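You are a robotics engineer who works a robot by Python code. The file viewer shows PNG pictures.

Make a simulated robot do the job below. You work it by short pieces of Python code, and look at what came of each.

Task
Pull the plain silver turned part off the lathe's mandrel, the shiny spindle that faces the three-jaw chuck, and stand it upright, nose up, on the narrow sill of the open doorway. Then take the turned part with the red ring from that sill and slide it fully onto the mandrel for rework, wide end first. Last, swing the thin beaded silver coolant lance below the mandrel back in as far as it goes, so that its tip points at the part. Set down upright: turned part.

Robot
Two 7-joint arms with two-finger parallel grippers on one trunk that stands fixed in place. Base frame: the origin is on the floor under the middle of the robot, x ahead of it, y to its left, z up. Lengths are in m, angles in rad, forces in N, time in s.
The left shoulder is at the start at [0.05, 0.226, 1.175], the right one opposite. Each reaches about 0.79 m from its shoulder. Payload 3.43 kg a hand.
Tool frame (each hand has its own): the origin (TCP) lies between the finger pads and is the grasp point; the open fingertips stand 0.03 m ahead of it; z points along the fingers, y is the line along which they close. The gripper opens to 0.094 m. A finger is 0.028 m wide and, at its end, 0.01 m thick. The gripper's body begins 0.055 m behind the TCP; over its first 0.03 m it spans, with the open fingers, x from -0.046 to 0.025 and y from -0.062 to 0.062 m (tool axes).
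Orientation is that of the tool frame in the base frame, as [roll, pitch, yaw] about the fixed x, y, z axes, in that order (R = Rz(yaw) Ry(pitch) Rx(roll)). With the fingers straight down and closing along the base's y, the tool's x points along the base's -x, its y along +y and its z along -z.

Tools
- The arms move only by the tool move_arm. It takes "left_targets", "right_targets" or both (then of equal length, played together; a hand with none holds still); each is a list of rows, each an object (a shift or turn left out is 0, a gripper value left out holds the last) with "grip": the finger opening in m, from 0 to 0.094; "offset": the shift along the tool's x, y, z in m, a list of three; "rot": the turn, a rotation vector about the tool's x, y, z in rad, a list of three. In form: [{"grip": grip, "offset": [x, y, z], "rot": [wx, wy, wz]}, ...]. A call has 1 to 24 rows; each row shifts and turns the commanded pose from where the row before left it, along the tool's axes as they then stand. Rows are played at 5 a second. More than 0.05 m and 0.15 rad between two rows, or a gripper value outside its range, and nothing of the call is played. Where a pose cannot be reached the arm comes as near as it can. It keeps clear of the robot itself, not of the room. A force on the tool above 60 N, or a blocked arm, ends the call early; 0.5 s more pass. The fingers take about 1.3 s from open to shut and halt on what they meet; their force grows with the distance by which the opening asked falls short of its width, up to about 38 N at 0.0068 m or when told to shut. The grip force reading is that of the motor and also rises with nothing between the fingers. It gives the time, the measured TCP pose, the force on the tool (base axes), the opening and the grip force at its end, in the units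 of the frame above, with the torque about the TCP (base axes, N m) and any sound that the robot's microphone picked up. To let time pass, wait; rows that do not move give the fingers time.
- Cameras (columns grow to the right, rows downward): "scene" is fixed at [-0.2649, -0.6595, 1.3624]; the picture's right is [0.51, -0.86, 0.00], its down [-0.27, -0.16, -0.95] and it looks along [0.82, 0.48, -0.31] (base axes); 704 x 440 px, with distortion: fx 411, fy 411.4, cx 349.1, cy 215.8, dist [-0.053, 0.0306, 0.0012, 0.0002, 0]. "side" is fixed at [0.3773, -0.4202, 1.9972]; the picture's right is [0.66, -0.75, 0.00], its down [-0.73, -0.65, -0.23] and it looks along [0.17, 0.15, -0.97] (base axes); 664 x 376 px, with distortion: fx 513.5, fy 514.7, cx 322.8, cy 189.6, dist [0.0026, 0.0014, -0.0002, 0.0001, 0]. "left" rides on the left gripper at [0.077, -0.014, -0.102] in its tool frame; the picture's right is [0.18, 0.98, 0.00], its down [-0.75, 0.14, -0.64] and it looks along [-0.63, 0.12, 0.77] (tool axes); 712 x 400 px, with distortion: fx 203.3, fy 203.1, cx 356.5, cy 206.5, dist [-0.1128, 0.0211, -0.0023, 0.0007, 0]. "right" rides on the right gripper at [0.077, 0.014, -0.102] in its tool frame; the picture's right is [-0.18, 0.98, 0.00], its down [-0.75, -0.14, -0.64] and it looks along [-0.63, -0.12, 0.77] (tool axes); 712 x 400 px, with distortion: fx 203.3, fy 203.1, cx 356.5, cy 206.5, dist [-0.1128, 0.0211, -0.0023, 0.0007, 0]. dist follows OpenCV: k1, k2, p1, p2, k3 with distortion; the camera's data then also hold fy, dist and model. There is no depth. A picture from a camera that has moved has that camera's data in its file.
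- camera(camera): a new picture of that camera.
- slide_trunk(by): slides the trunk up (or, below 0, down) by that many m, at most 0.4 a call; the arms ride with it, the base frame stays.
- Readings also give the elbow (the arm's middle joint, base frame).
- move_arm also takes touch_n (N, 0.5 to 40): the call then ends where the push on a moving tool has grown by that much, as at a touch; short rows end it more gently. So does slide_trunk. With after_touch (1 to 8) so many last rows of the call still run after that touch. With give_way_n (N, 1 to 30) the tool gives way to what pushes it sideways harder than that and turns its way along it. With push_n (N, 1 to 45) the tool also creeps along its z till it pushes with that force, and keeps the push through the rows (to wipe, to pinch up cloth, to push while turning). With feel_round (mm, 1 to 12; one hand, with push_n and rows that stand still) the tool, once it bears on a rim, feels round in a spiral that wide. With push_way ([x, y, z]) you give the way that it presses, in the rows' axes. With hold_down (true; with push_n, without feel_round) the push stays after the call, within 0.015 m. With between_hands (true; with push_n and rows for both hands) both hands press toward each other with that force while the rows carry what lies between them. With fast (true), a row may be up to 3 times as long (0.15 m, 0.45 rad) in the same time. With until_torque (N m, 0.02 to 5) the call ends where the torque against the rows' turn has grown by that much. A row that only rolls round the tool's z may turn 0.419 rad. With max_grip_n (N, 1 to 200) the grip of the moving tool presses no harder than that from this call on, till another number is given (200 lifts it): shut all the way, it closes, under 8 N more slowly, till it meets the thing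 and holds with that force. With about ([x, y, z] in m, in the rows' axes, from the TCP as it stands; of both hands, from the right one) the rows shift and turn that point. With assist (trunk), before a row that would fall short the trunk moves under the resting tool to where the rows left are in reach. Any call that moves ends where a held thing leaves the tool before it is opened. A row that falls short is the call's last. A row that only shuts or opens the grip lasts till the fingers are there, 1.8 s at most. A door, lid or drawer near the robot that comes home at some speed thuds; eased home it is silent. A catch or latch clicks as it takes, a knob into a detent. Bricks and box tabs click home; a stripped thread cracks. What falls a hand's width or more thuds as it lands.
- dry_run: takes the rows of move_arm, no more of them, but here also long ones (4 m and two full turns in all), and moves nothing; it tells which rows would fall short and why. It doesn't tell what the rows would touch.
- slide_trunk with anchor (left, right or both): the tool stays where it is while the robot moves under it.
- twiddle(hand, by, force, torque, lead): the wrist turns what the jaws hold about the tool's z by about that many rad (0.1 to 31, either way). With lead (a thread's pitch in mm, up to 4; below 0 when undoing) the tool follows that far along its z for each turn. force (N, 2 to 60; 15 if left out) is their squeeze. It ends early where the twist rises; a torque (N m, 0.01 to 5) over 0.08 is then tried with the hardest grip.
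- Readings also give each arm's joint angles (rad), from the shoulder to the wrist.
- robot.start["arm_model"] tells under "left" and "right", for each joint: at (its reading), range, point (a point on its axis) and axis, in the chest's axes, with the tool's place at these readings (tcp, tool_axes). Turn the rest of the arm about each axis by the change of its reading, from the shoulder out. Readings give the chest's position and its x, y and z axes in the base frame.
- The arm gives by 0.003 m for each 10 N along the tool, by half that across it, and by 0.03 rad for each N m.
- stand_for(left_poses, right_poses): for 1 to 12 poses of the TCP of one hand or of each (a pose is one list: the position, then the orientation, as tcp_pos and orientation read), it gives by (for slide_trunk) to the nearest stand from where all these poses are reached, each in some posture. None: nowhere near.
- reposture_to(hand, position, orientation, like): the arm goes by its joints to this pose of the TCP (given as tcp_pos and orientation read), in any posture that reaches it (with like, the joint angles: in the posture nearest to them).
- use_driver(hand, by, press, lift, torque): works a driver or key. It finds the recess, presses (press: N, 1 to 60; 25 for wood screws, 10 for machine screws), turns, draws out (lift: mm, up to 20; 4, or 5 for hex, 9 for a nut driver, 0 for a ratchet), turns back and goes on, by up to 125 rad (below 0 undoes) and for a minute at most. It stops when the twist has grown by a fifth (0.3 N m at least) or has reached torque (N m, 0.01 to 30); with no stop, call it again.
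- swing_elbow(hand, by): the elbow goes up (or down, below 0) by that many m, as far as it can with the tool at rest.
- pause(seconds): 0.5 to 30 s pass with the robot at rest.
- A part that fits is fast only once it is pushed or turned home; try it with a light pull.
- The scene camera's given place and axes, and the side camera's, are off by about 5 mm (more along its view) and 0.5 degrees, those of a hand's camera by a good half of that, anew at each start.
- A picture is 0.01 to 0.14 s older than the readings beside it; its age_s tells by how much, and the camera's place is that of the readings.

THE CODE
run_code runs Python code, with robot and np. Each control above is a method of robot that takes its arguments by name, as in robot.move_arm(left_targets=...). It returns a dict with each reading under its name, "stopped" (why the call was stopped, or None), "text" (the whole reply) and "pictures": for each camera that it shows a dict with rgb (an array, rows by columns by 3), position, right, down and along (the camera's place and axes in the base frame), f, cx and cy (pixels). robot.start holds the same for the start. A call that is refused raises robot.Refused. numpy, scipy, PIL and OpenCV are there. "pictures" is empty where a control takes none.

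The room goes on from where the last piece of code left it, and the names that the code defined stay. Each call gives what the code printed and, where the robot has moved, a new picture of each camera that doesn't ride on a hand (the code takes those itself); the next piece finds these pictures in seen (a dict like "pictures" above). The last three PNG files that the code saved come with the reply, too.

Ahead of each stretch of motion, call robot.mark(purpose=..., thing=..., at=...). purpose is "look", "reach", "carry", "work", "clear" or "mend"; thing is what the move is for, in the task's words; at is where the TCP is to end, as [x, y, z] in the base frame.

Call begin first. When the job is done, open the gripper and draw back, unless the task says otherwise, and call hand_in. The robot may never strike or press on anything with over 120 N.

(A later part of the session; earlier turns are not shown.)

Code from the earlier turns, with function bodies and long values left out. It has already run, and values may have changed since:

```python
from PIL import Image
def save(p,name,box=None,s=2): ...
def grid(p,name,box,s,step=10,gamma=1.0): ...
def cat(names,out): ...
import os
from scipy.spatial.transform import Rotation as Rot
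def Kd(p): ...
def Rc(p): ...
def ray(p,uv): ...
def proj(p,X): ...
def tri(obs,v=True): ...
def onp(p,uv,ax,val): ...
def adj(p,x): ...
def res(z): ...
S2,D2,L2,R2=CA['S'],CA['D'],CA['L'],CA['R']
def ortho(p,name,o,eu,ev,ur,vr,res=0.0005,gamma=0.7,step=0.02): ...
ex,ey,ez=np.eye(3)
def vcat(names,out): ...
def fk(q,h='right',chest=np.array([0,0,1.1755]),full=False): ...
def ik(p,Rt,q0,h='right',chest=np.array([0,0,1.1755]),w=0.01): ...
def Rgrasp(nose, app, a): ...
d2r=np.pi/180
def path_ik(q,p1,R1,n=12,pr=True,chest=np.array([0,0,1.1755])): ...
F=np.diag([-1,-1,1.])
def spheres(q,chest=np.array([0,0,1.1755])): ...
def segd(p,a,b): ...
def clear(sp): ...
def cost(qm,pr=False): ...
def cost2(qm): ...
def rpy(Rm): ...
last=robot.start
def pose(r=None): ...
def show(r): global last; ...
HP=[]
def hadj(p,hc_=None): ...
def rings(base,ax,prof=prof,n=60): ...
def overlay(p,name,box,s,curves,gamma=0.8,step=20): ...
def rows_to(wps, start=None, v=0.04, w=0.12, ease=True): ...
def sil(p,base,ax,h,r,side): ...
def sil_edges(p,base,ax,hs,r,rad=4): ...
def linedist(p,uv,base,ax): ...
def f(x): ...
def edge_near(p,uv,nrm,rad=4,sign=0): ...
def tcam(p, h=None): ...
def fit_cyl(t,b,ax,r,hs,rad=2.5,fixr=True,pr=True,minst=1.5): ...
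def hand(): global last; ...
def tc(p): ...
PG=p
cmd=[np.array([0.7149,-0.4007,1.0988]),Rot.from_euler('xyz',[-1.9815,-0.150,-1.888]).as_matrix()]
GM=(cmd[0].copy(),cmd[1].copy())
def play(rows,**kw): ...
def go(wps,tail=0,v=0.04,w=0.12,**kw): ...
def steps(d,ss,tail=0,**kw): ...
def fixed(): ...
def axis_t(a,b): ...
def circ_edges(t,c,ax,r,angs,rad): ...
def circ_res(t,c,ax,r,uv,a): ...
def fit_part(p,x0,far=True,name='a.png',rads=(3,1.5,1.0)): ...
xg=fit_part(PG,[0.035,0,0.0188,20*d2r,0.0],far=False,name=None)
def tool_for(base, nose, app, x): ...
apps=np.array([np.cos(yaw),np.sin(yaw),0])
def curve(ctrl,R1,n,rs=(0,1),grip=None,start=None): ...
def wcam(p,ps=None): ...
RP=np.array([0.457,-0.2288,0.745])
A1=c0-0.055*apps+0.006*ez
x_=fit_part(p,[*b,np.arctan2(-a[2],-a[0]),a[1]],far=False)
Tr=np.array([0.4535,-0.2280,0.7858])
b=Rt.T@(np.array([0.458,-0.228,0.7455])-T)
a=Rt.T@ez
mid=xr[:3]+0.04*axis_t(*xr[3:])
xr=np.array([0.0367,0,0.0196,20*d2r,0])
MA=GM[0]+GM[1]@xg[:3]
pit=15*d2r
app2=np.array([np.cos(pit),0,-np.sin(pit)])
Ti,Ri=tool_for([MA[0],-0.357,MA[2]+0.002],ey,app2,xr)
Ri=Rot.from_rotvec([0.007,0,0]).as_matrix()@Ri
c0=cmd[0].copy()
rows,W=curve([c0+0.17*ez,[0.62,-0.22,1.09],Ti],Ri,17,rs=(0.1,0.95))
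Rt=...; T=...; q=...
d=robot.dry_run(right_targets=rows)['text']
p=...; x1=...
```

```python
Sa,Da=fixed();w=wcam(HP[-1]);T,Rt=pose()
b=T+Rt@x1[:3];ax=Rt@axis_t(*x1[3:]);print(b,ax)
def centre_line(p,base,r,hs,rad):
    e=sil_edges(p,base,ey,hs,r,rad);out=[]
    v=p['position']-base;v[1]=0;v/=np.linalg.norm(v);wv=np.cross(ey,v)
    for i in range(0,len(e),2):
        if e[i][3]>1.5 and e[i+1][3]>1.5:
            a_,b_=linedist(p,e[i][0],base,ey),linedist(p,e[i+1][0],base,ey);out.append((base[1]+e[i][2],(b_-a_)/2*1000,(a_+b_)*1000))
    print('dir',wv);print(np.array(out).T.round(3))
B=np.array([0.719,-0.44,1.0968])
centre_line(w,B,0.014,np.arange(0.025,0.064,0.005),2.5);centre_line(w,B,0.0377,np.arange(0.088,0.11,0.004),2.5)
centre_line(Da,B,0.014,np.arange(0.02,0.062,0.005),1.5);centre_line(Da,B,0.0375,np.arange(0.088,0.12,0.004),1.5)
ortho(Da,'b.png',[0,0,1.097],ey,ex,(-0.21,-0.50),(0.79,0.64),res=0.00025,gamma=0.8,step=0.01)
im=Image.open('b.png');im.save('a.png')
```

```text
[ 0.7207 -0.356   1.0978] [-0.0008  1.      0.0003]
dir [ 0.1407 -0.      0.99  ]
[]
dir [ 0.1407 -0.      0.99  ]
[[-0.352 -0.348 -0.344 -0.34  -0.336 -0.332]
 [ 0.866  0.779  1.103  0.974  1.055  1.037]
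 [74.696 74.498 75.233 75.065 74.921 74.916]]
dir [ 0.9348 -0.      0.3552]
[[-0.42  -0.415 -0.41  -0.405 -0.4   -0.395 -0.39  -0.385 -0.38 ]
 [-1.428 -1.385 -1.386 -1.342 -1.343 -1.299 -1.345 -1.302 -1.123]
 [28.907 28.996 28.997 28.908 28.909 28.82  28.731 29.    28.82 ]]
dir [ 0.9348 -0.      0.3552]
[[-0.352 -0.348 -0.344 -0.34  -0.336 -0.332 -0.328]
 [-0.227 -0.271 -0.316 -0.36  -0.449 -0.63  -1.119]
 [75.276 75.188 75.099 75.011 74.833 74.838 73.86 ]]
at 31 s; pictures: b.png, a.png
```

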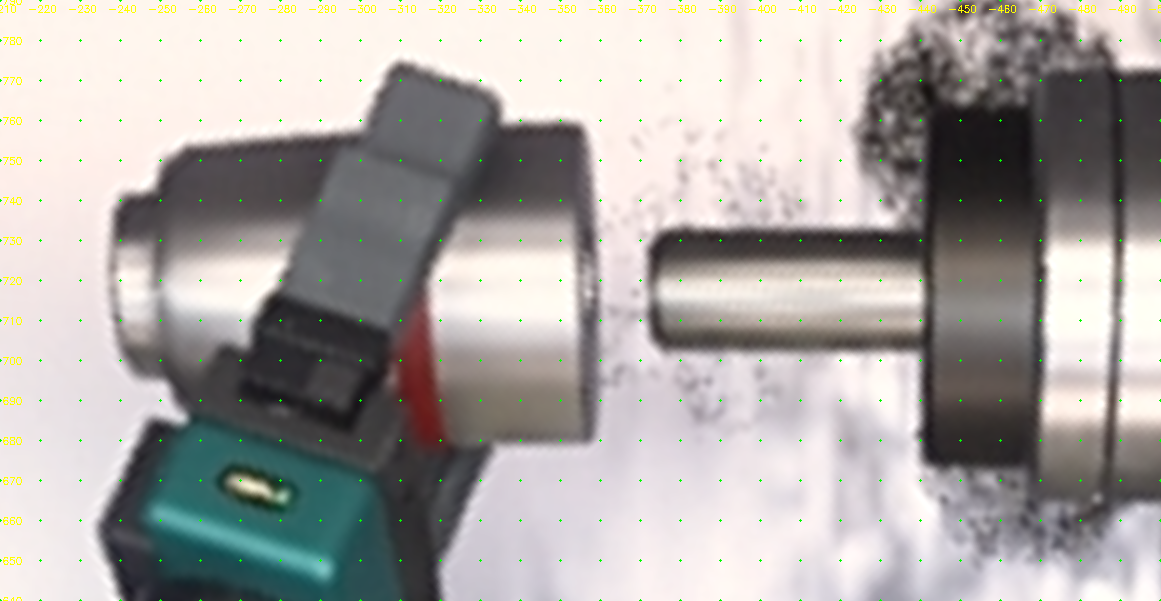

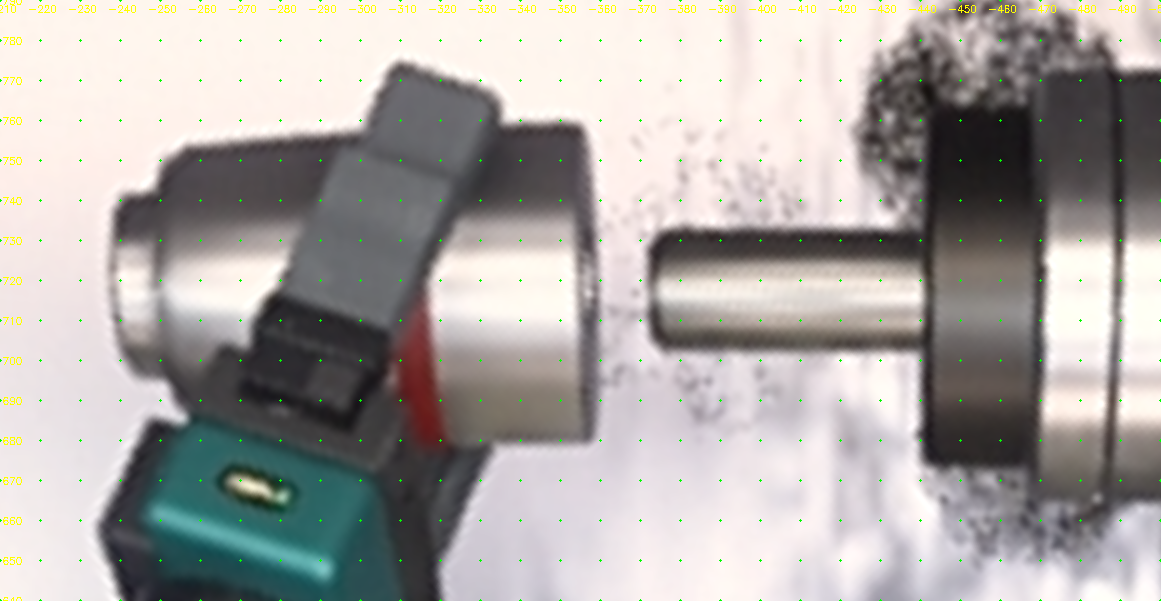

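```python
e=sil_edges(w,B,ey,np.arange(0.025,0.064,0.004),0.014,2.5)
print([(x[1],round(float(linedist(w,x[0],B,ey))*1000,1),round(float(x[3]),1)) for x in e])
ortho(w,'a.png',[B[0],0,B[2]],ey,[0.1407,0,0.99],(-0.32,-0.43),(0.045,-0.045),res=0.0001,gamma=0.6,step=0.005)
```

```text
[(-1, 13.7, 11.3), (1, 14.0, 0.0), (-1, 13.9, 13.3), (1, 14.0, 0.0), (-1, 13.8, 15.1), (1, 14.0, 0.0), (-1, 13.7, 13.0), (1, 14.0, 0.0), (-1, 13.8, 16.1), (1, 14.0, 0.0), (-1, 13.8, 14.6), (1, 14.0, 0.0), (-1, 13.9, 18.1), (1, 14.0, 0.0), (-1, 13.9, 19.2), (1, 14.0, 0.0), (-1, 13.8, 19.1), (1, 14.0, 0.0), (-1, 13.7, 19.6), (1, 14.0, 0.0)]
at 31 s; pictures: a.png
```

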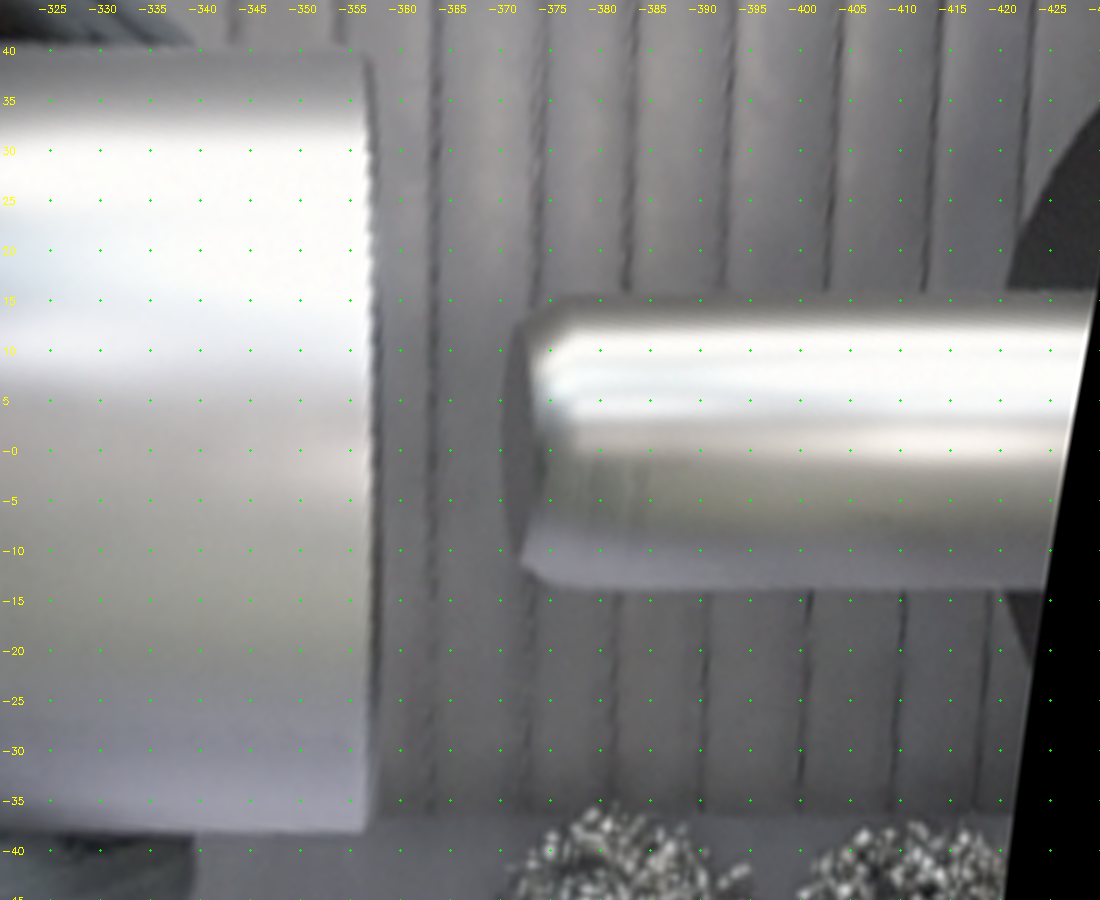

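```python
robot.mark(purpose='work',thing='turned part with the red ring',at=(cmd[0]+[-0.001,-0.084,0]).tolist())
Rt=cmd[1]
rows=[{'offset':(Rt.T@np.array([-0.00055,-0.005,0])).tolist()}]*2+[{'offset':(Rt.T@(-s*ey)).tolist()} for s in [0.005]*14+[0.002]*4]
T_before=pose()[0]
r=play(rows,touch_n=14)
p=hand();save(p,'r.png');x2=fit_part(p,x1,far=False,rads=(2,1.2,1),name=None)
print(pose()[0]-T_before)
grid(PG,'t1.png',(250,80,440,200),6,gamma=0.6);grid(p,'t2.png',(250,80,440,200),6,gamma=0.6);vcat(['t1.png','t2.png'],'a.png');os.remove('t1.png');os.remove('t2.png')
```

```text
stopped: None t 35.3
   right_tcp_pos [0.7143, -0.3985, 1.0988]
   right_orientation [-1.826, -0.078, -1.903]
   right_wrist_force [-0.6, 8.0, -11.6]
   right_ft_torque [-0.1, 0.04, -0.05]
   right_width 0.079
   right_grasp_force 37.2
   right_joint angles [1.644, 0.838, -1.787, 1.278, 0.312, -0.773, -0.14]
   right_elbow [0.2685, -0.4402, 1.1864]
   right joints allow a turn about the tool's z of [6.283, -3.316]
   chest position [0.0015, 0.0011, 1.1742]
   meas-cmd (array([ 0.0008,  0.0053, -0.0012]), array([0.0058, 0.0045, 0.0052]))
base [ 0.037  -0.0008  0.019 ] lean deg 19.569959084121944 side 0.40426116825147085 n 24 11 rms 0.22378789732040386
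[-0.0007 -0.0838  0.0001]
at 35 s; pictures: scene, side, r.png, a.png
```

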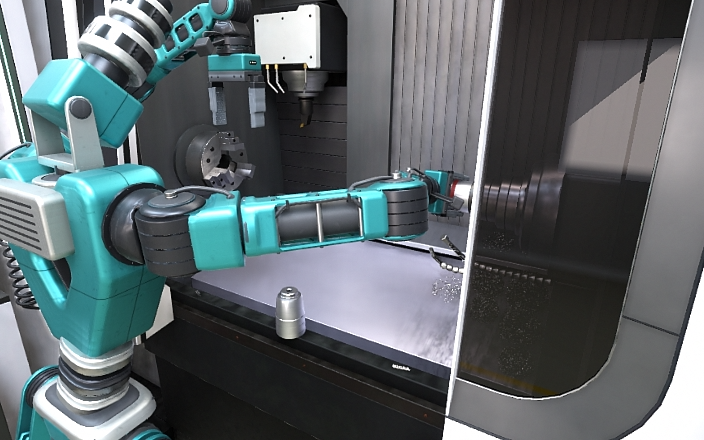

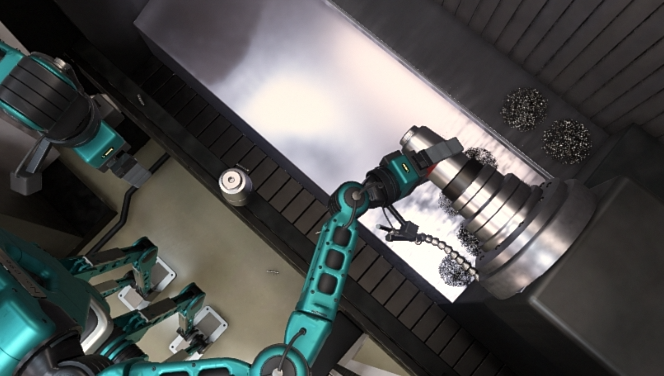

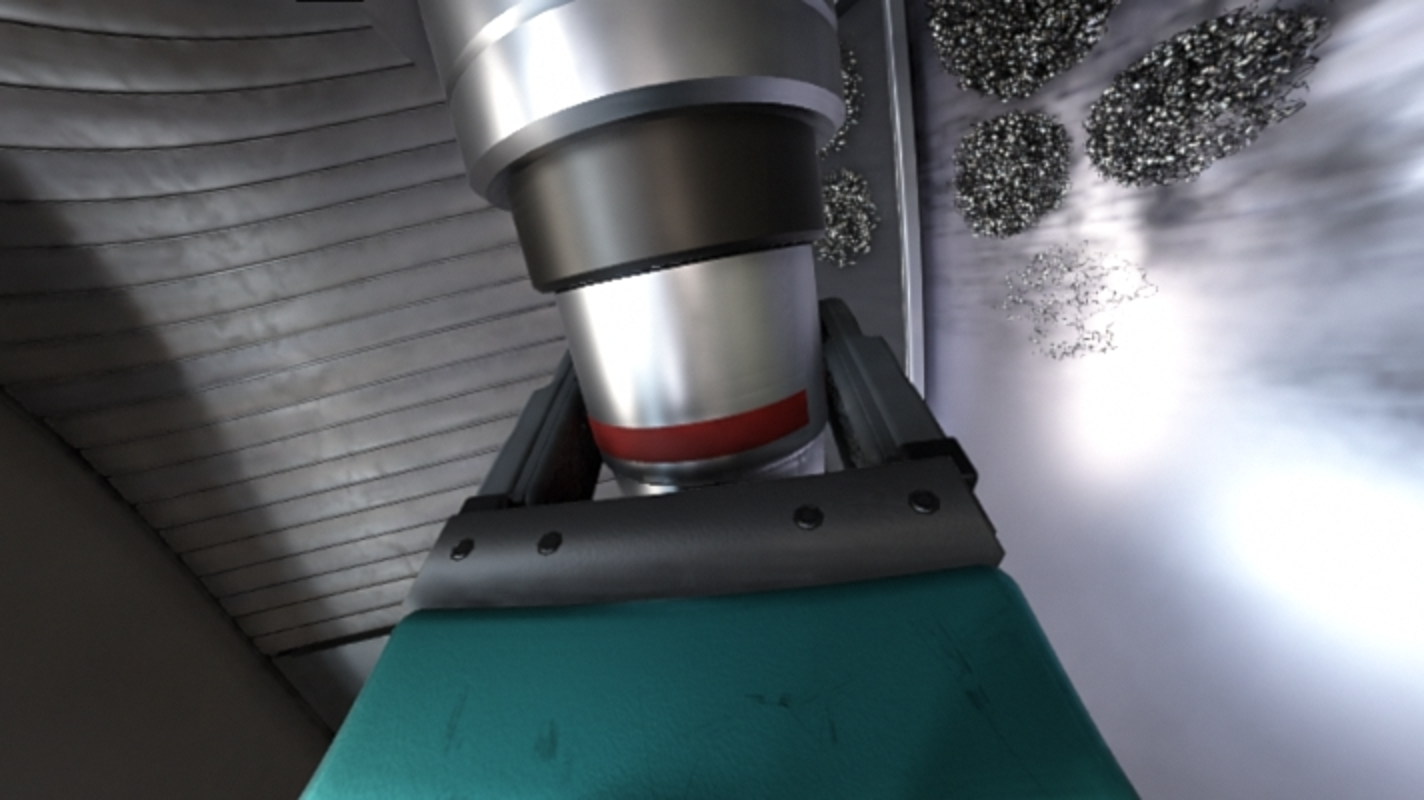

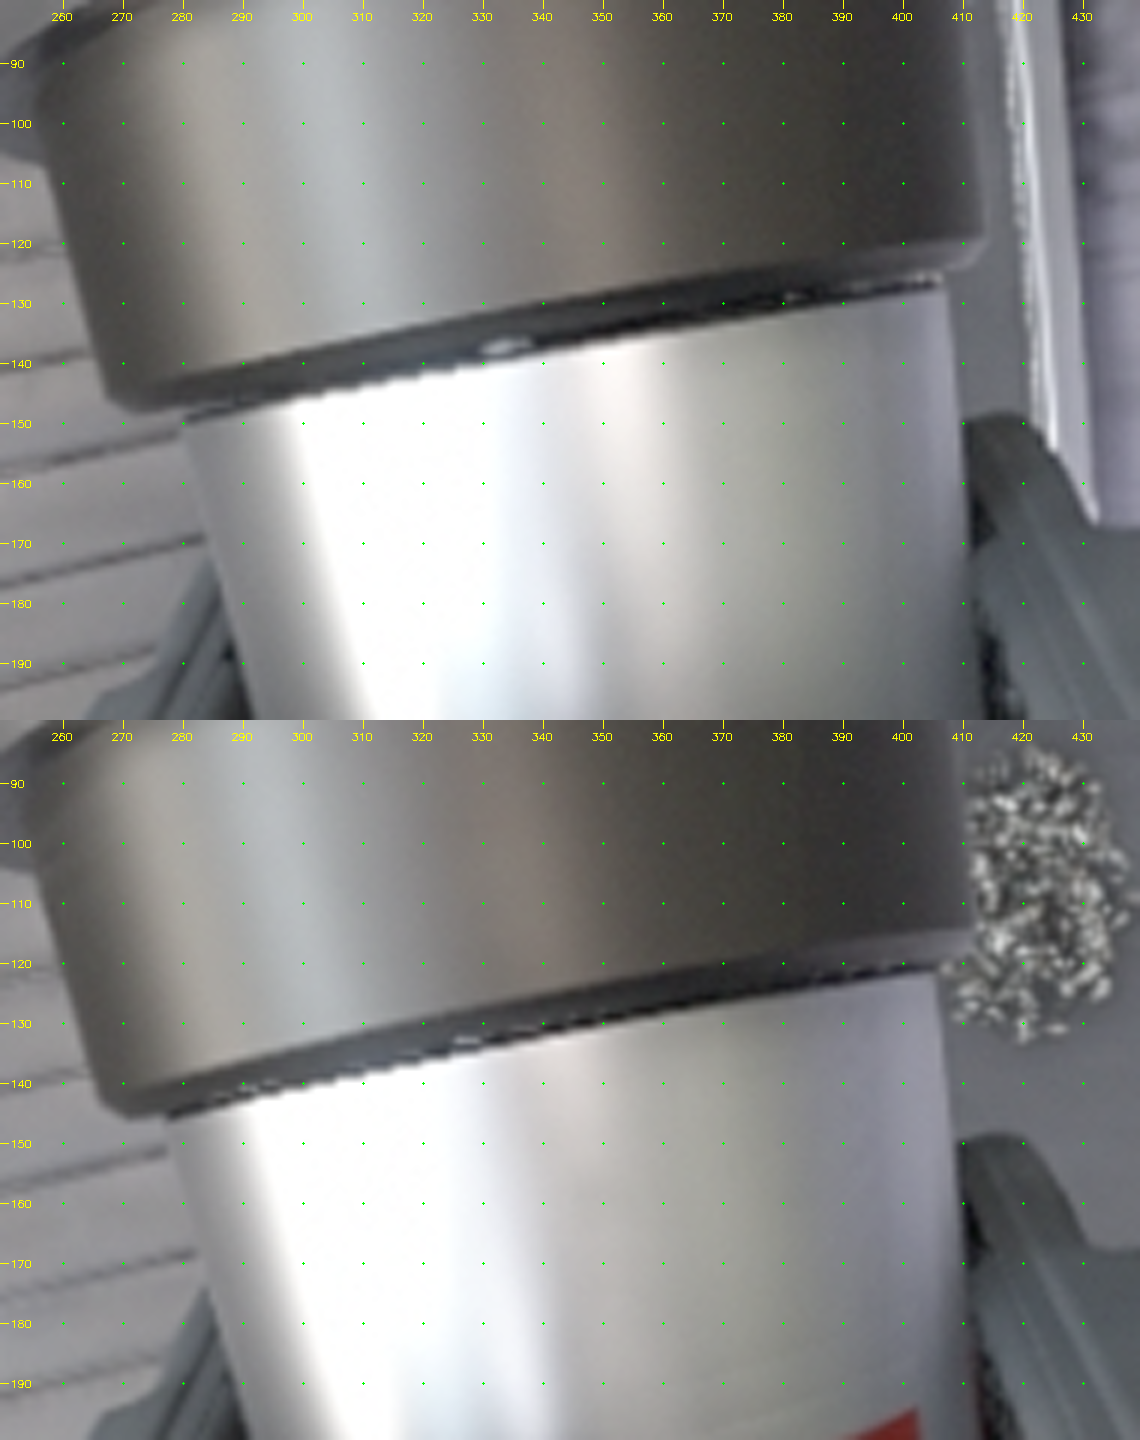

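```python
cmd[0]=np.array([0.7141,-0.3995,1.0995])
robot.mark(purpose='clear',thing='turned part with the red ring',at=(cmd[0]-0.085*app2).tolist())
r=play([{'grip':0.094}])
p=hand();x3=fit_part(p,x2,far=False,rads=(3,1.5,1),name=None)
grid(p,'a.png',(230,60,470,260),5,gamma=0.6)
sc=[(548,281),(541,279.5),(532.5,277.5),(525,276),(517,274.5),(509,273),(502,271.5),(495,270),(489,268.3),(482,266.3),(476,264)]
dl=np.array([(484,283),(477,277),(472,271.5),(466,265.5),(460,260),(453.5,254.5),(447.5,249.5),(441,245),(434.5,241.5),(428,238.5),(422,236.5),(404.5,234),(398,232.5),(392,231.5),(380,226.5)])
dl=np.vstack([dl[0]+(dl[0]-dl[3])*2,dl])
def on_poly(uv):
    o,d=ray(S2,uv);ts=np.linspace(0.85,1.05,801);X=o+np.outer(ts,d);u=proj(D2,X)
    dist=[min(segd(x,dl[i],dl[i+1]) for i in range(len(dl)-1)) for x in u];i=np.argmin(dist);return X[i],u[i],dist[i]
LP=[]
for uv in sc+[(461,270),(455,268.5),(449,266.5),(443,265),(433.5,255)]:
    a=on_poly(uv);LP.append(a[0]);print(uv,a)
LP=np.array(LP)
overlay(L2,'b.png',(120,155,220,200),12,[LP],step=10)
overlay(wcam(HP[1]),'c.png',(490,0,650,150),6,[LP],step=10,gamma=0.6)
```

```text
stopped: None t 37.6
   right_tcp_pos [0.7149, -0.3979, 1.0957]
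   right_orientation [-1.82, -0.077, -1.91]
   right_wrist_force [0.1, -0.8, -0.5]
   right_mean force [0.17, 0.23, -2.02]
   right_ft_torque [-0.01, -0.04, -0.01]
   right_width 0.0937
   right_grasp_force 0.1
   right_joint angles [1.634, 0.833, -1.78, 1.274, 0.298, -0.782, -0.129]
   right_elbow [0.2689, -0.4374, 1.1836]
   right joints allow a turn about the tool's z of [6.283, -3.316]
   chest position [0.0004, 0.0007, 1.1732]
   meas-cmd (array([ 0.0008,  0.0016, -0.0038]), array([ 0.0048, -0.0015, -0.0013]))
base [ 0.0368 -0.0017  0.0198] lean deg 20.272345801247106 side 0.702202905668877 n 23 11 rms 0.2562463941326058
(548, 281) (array([ 0.6301, -0.6408,  0.9605]), array([490.1974, 288.9896]), np.float64(0.02555474418145888))
(541, 279.5) (array([ 0.6311, -0.6267,  0.96  ]), array([484.7708, 283.8169]), np.float64(0.04838464975321655))
(532.5, 277.5) (array([ 0.6313, -0.6093,  0.9602]), array([477.9526, 277.7685]), np.float64(0.03646392992083918))
(525, 276) (array([ 0.6335, -0.5937,  0.9588]), array([472.2179, 271.6811]), np.float64(0.03941491943075129))
(517, 274.5) (array([ 0.6352, -0.5767,  0.9575]), array([465.8747, 265.367 ]), np.float64(0.013353202532880552))
(509, 273) (array([ 0.636 , -0.5595,  0.9565]), array([459.2483, 259.3694]), np.float64(0.0041578271500462))
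(502, 271.5) (array([ 0.636 , -0.5442,  0.9564]), array([453.2849, 254.2944]), np.float64(0.02020658915501182))
(495, 270) (array([ 0.6357, -0.5287,  0.9564]), array([447.2168, 249.263 ]), np.float64(0.03369278791935461))
(489, 268.3) (array([ 0.6339, -0.5154,  0.9582]), array([441.7195, 245.4591]), np.float64(0.032056230039437326))
(482, 266.3) (array([ 0.6297, -0.5001,  0.9612]), array([434.8844, 241.7455]), np.float64(0.033883069553800535))
(476, 264) (array([ 0.6251, -0.4871,  0.9657]), array([428.8568, 238.848 ]), np.float64(0.043128538881047944))
(461, 270) (array([ 0.6121, -0.4574,  0.9486]), array([411.9558, 235.0451]), np.float64(0.019785757831299725))
(455, 268.5) (array([ 0.6032, -0.4455,  0.9531]), array([405.0282, 234.1   ]), np.float64(0.0243353992398352))
(449, 266.5) (array([ 0.5954, -0.4332,  0.9584]), array([398.3417, 232.5756]), np.float64(0.0031767497510408827))
(443, 265) (array([ 0.5872, -0.4212,  0.9626]), array([391.52  , 231.3471]), np.float64(0.043441856110916874))
(433.5, 255) (array([ 0.5753, -0.4007,  0.9873]), array([381.3764, 227.0605]), np.float64(0.01199943987805614))
at 38 s; pictures: scene, side, a.png, b.png, c.png
```

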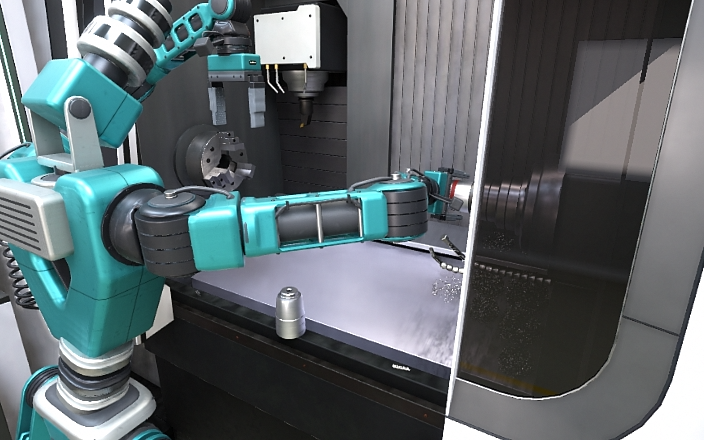

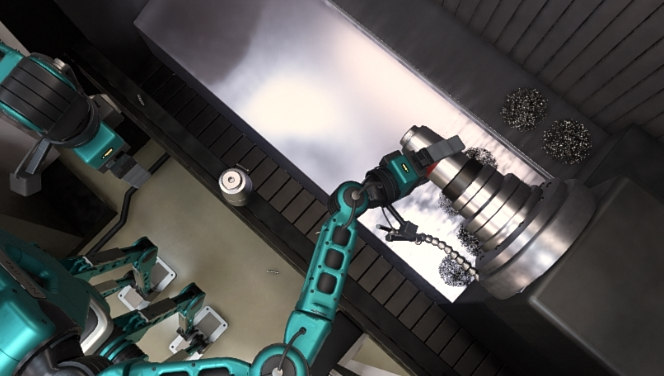

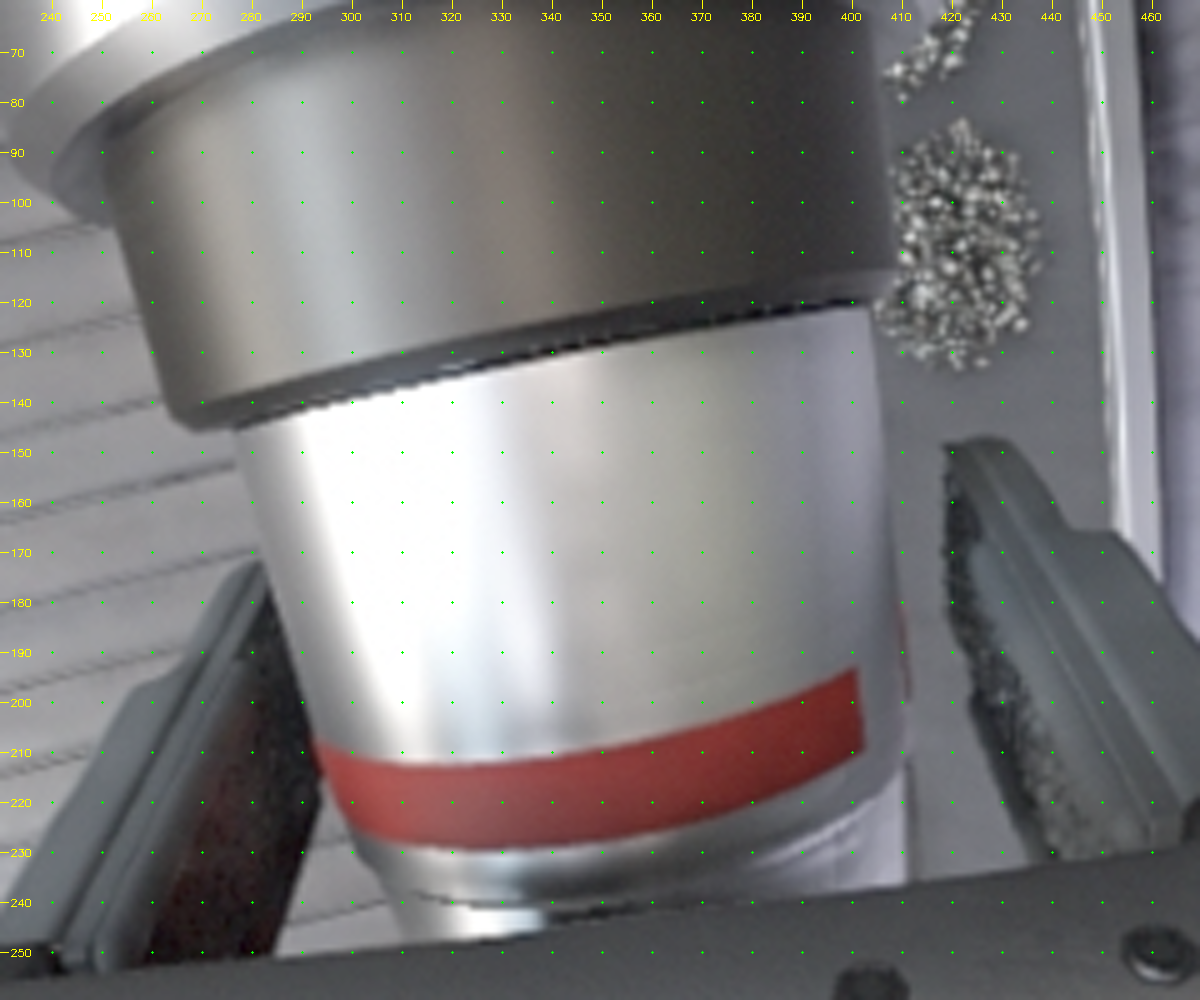

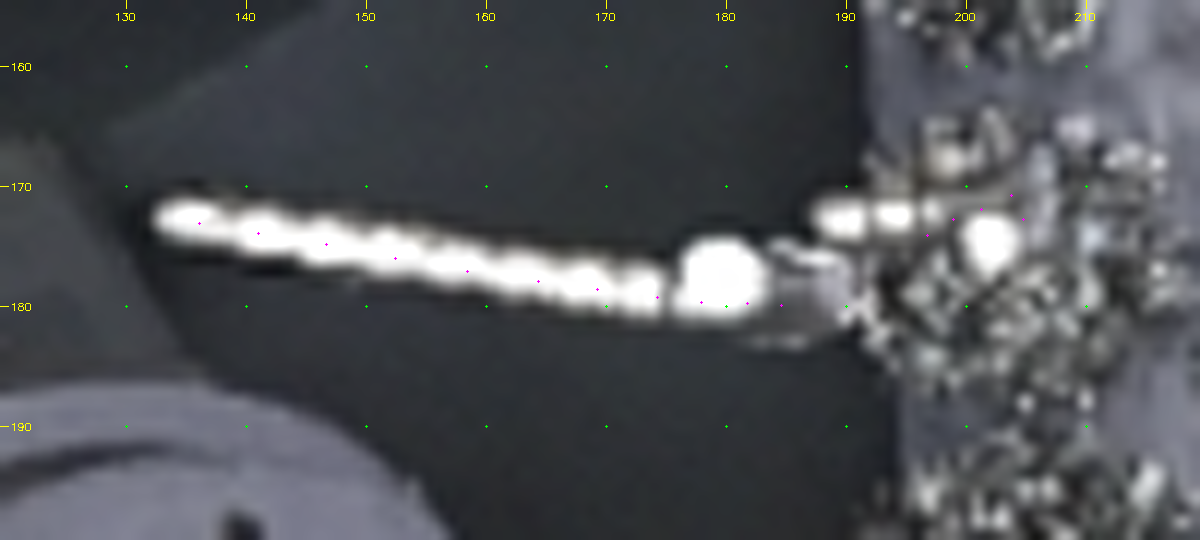

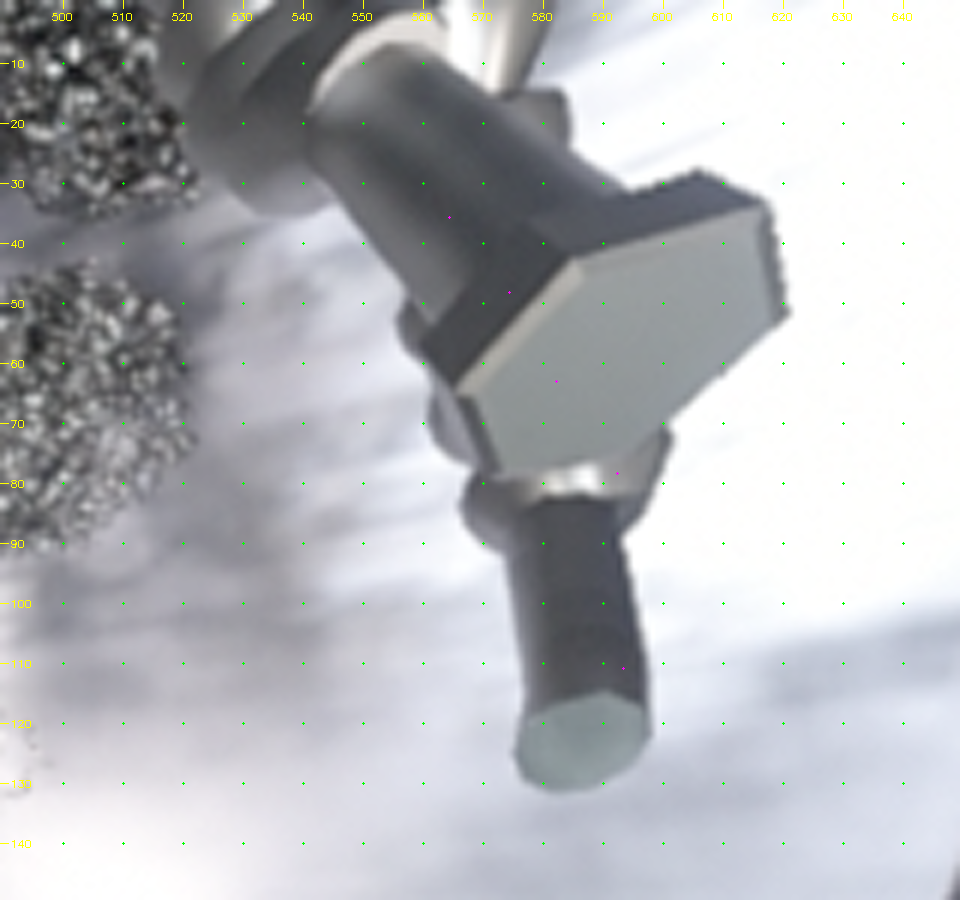

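```python
dl=np.array([(388.5,237.5),(420,237.3)])
for uv in [(450,244),(456,250),(462,256)]: print(on_poly(uv))
KN=np.array([0.559,-0.425,1.042]);JN=on_poly((462,256))[0]
LPTS=np.vstack([LP,np.linspace(KN,JN,8),np.linspace(LP[-2],[0.570,-0.396,1.005],6)])
def boxd(X,lo_,hi_): return np.linalg.norm(np.maximum(0,np.maximum(np.array(lo_)-X,X-np.array(hi_))),axis=1)
def hand_d(T,Rt,X,wd):
    Y=(X-T)@Rt;h=wd/2
    return np.min([boxd(Y,[-0.014,h,-0.055],[0.014,h+0.016,0.03]),boxd(Y,[-0.014,-h-0.016,-0.055],[0.014,-h,0.03]),boxd(Y,[-0.046,-0.062,-0.13],[0.027,0.062,-0.055]),boxd(Y,[0.02,-0.005,-0.135],[0.105,0.035,-0.095])],axis=0)
PART=np.linspace([0.719,-0.47,1.097],[0.719,-0.35,1.097],13)
cmd[0]=np.array([0.7147,-0.3982,1.0965]);cmd[1]=pose()[1]
c0=cmd[0].copy();zc=cmd[1][:,2]
RL=Rgrasp(ey,ex,20*d2r)@F
t_=(KN[2]-1.006)/(KN[2]-JN[2]);NC=KN+t_*(JN-KN);print('nozzle contact',NC)
tipc=np.array([NC[0]-0.005,NC[1]-0.001,0.992]);TL=tipc-0.03*RL[:,2];preL=TL-0.025*RL[:,2]
A1=c0-0.075*zc
wa=[(c0-s*zc,cmd[1].copy()) for s in(0.008,0.026,0.05,0.075)]
_,W=curve([A1-0.13*zc-0.02*ez,[0.46,-0.37,1.03],[0.485,-0.41,0.99],preL],RL,12,start=(A1,cmd[1].copy()),rs=(0,0.8))
W=[(a,b,0.0) for a,b in W[1:]]
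q=np.array(last['right_joint angles'])
for i,w_ in enumerate(wa+W):
    T,Rt=w_[:2];q,e=ik(T,Rt,q);sp,_,_=spheres(q)
    print(T.round(3),'lance open/shut',hand_d(T,Rt,LPTS,0.094).min().round(3),hand_d(T,Rt,LPTS,0).min().round(3),'part',(hand_d(T,Rt,PART,0.094).min()-0.04).round(3),(hand_d(T,Rt,PART,0).min()-0.04).round(3),np.round(clear(sp),3),sp[0][0].round(2),q.round(2))
rows=rows_to(wa+W,start=(c0,cmd[1].copy()));print(len(rows),robot.dry_run(right_targets=rows)['text'])
```

```text
(array([ 0.5733, -0.4367,  1.0226]), array([397.2031, 237.4387]), np.float64(0.006041245041966233))
(array([ 0.5863, -0.4478,  1.006 ]), array([404.731 , 237.4423]), np.float64(0.04535938239968001))
(array([ 0.6   , -0.4593,  0.9889]), array([412.2355, 237.3493]), np.float64(8.27781240652625e-06))
nozzle contact [ 0.5868 -0.4482  1.006 ]
max step 0.028157073627511017 0.03331432582400615
[ 0.707 -0.395  1.098] lance open/shut 0.055 0.055 part 0.005 -0.04 [0.013 0.234 0.308] [ 0.26 -0.44  1.19] [ 1.64  0.85 -1.78  1.32  0.29 -0.81 -0.12]
[ 0.691 -0.389  1.103] lance open/shut 0.055 0.055 part 0.005 -0.04 [0.007 0.219 0.311] [ 0.25 -0.45  1.19] [ 1.65  0.9  -1.78  1.42  0.28 -0.86 -0.11]
[ 0.669 -0.381  1.109] lance open/shut 0.055 0.055 part 0.009 -0.022 [0.005 0.2   0.314] [ 0.24 -0.46  1.19] [ 1.67  0.95 -1.78  1.54  0.28 -0.93 -0.11]
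[ 0.647 -0.373  1.115] lance open/shut 0.056 0.056 part 0.022 0.002 [0.006 0.181 0.317] [ 0.23 -0.47  1.19] [ 1.69  1.   -1.77  1.66  0.28 -1.01 -0.11]
[ 0.623 -0.365  1.116] lance open/shut 0.061 0.061 part 0.038 0.025 [0.011 0.166 0.32 ] [ 0.22 -0.48  1.19] [ 1.68  1.05 -1.77  1.78  0.22 -1.07 -0.06]
[ 0.596 -0.358  1.113] lance open/shut 0.053 0.073 part 0.059 0.051 [0.019 0.156 0.313] [ 0.2  -0.49  1.19] [ 1.67  1.11 -1.78  1.91  0.15 -1.14 -0.  ]
[ 0.569 -0.355  1.105] lance open/shut 0.04 0.07 part 0.08 0.077 [0.031 0.154 0.292] [ 0.19 -0.5   1.18] [ 1.64  1.17 -1.79  2.02  0.06 -1.19  0.05]
[ 0.544 -0.356  1.092] lance open/shut 0.03 0.056 part 0.102 0.101 [0.045 0.162 0.272] [ 0.17 -0.5   1.17] [ 1.6   1.22 -1.81  2.11 -0.04 -1.24  0.12]
[ 0.521 -0.361  1.075] lance open/shut 0.034 0.047 part 0.122 0.123 [0.059 0.178 0.258] [ 0.16 -0.51  1.17] [ 1.54  1.28 -1.85  2.18 -0.16 -1.26  0.2 ]
[ 0.504 -0.369  1.055] lance open/shut 0.044 0.046 part 0.139 0.143 [0.072 0.202 0.252] [ 0.14 -0.52  1.16] [ 1.48  1.32 -1.89  2.2  -0.29 -1.27  0.28]
[ 0.494 -0.382  1.033] lance open/shut 0.052 0.046 part 0.15 0.158 [0.06  0.232 0.257] [ 0.13 -0.52  1.16] [ 1.42  1.35 -1.93  2.18 -0.43 -1.27  0.39]
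[ 0.494 -0.4    1.011] lance open/shut 0.042 0.042 part 0.153 0.164 [0.043 0.263 0.274] [ 0.13 -0.52  1.15] [ 1.37  1.35 -1.96  2.1  -0.54 -1.25  0.5 ]
[ 0.509 -0.418  0.995] lance open/shut 0.02 0.034 part 0.141 0.157 [0.025 0.286 0.299] [ 0.14 -0.52  1.15] [ 1.35  1.32 -1.97  2.   -0.57 -1.19  0.57]
[ 0.524 -0.427  0.992] lance open/shut 0.003 0.025 part 0.128 0.145 [0.016 0.295 0.317] [ 0.15 -0.51  1.15] [ 1.36  1.3  -1.97  1.93 -0.57 -1.15  0.59]
[ 0.53  -0.43   0.992] lance open/shut 0.001 0.02 part 0.122 0.14 [0.012 0.298 0.321] [ 0.15 -0.51  1.15] [ 1.36  1.29 -1.96  1.9  -0.56 -1.13  0.6 ]
15 every row is in reach
at 38 s; pictures: scene, side
```

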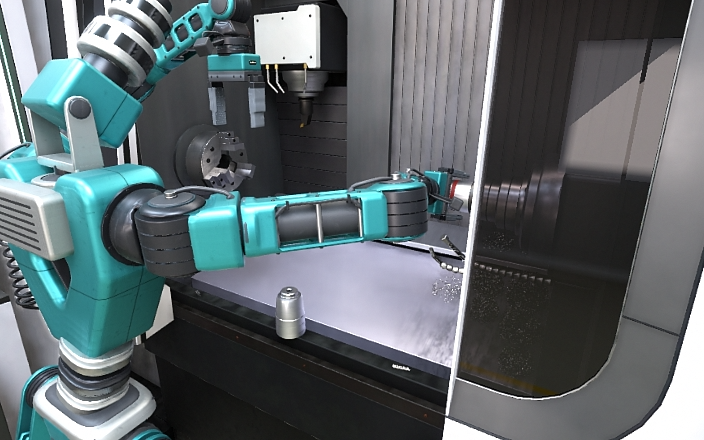

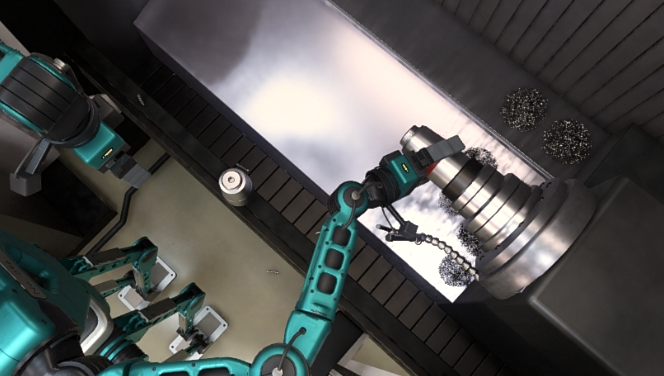

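```python
rows[4].pop('grip')
robot.mark(purpose='reach',thing='coolant lance',at=TL.tolist())
r=play(rows);p=hand();save(p,'r.png')
overlay(wcam(p),'a.png',(150,0,560,300),3,[LPTS],gamma=0.7)
LA0=fixed();PL0=p
```

```text
stopped: None t 41.1
   right_tcp_pos [0.53, -0.4347, 0.9948]
   right_orientation [-1.574, -0.004, -1.916]
   right_wrist_force [-0.6, 0.5, 0.1]
   right_ft_torque [0.02, -0.04, 0.02]
   right_width 0.0002
   right_grasp_force 28.3
   right_joint angles [1.361, 1.309, -1.953, 1.901, -0.564, -1.101, 0.593]
   right_elbow [0.1417, -0.5134, 1.1485]
   right joints allow a turn about the tool's z of [2.443, -3.665]
   chest position [-0.0002, 0.0012, 1.1745]
   meas-cmd (array([-0.0001, -0.0043,  0.0028]), array([-0.0027,  0.0044,  0.0039]))
at 41 s; pictures: scene, side, r.png, a.png
```

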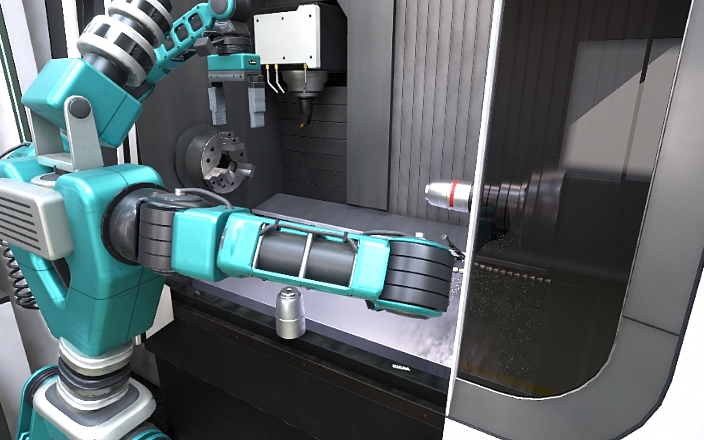

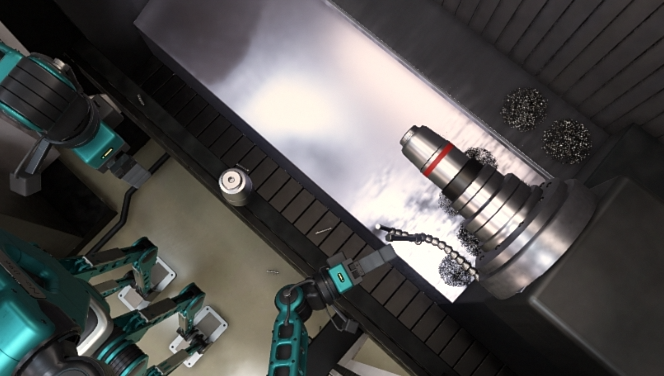

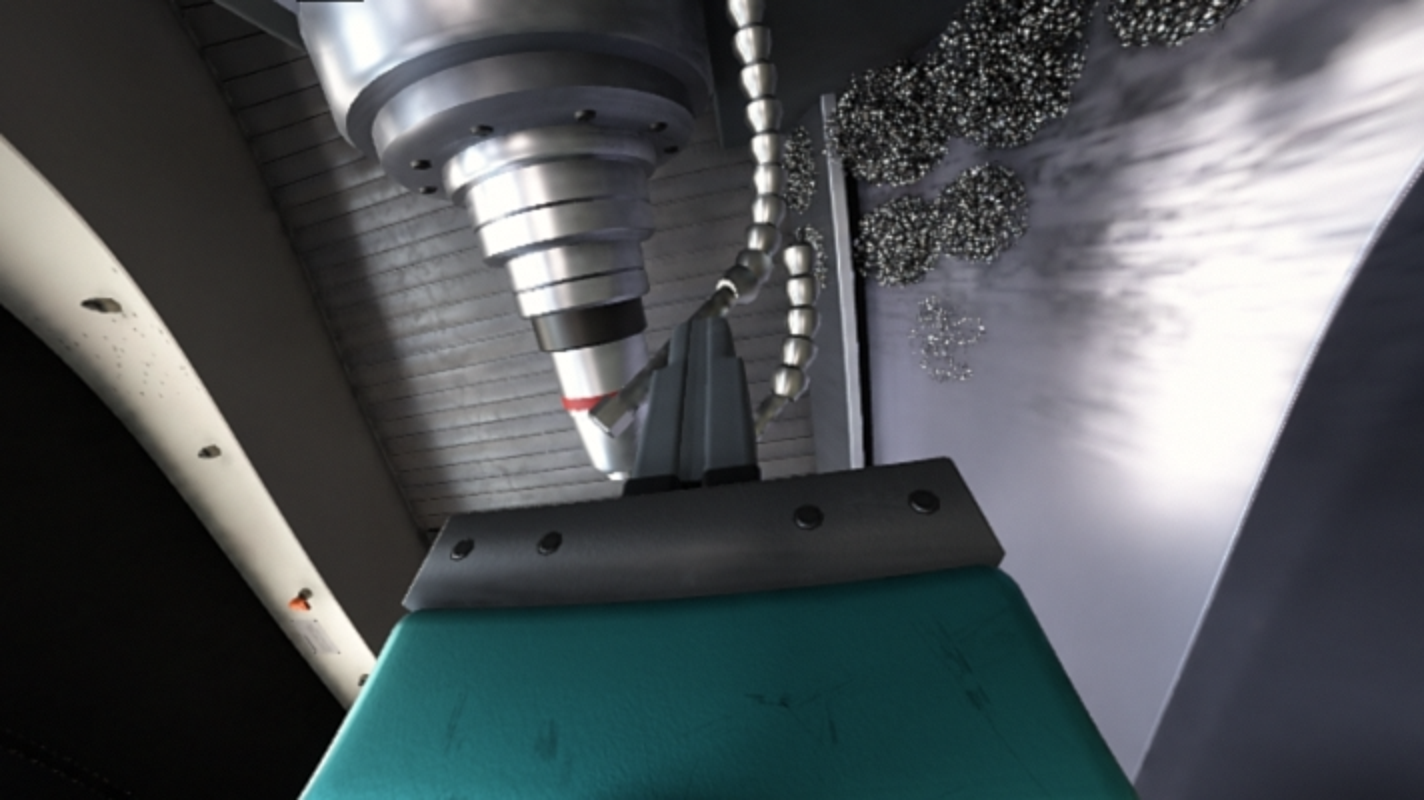

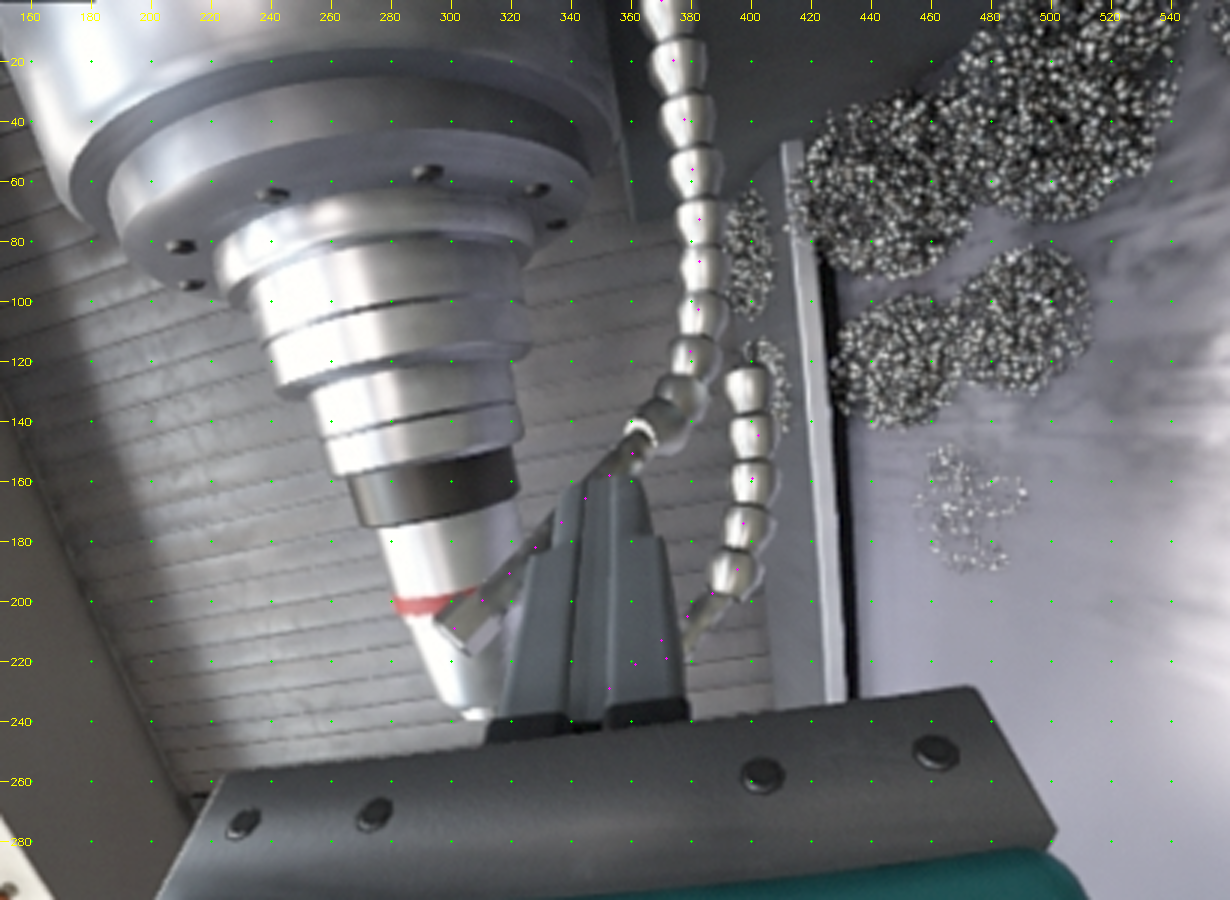

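```python
cmd[0]=np.array([0.53,-0.4343,0.9946]);cmd[1]=pose()[1]
robot.mark(purpose='work',thing='coolant lance',at=(cmd[0]+0.042*ex).tolist())
r=steps(ex,[0.005]*4+[0.004]*5+[0.002],tail=2,touch_n=10)
p=hand();Sa,Da=fixed()
overlay(wcam(p),'a.png',(150,0,560,300),3,[LPTS],gamma=0.7)
overlay(Da,'b.png',(340,170,520,310),6,[LPTS],gamma=0.8,step=10)
overlay(Sa,'c.png',(400,200,580,310),6,[LPTS],gamma=0.7,step=10)
```

```text
stopped: stopped in row 8 (right hand): the force on the tool changed by as much as was asked; the commanded pose now lies on the row's line, as far along as the tool got t 43.2
   right_tcp_pos [0.5564, -0.4352, 0.9934]
   right_orientation [-1.576, -0.004, -1.916]
   right_wrist_force [-0.8, 1.0, -1.1]
   right_ft_torque [-0.02, 0.02, 0.01]
   right_width 0.0002
   right_grasp_force 28.4
   right_joint angles [1.356, 1.239, -1.922, 1.806, -0.534, -1.065, 0.593]
   right_elbow [0.1639, -0.5051, 1.1437]
   right joints allow a turn about the tool's z of [2.618, -3.84]
   chest position [-0.0002, 0.0012, 1.1744]
   meas-cmd (array([-0.0156, -0.0009, -0.0012]), array([ 0.0007,  0.0019, -0.    ]))
   | stopped in row 8 (right hand): the force on the tool changed by as much as was asked; the commanded pose now lies on the row's line, as far along as the tool got
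at 43 s; pictures: scene, side, a.png, b.png, c.png
```

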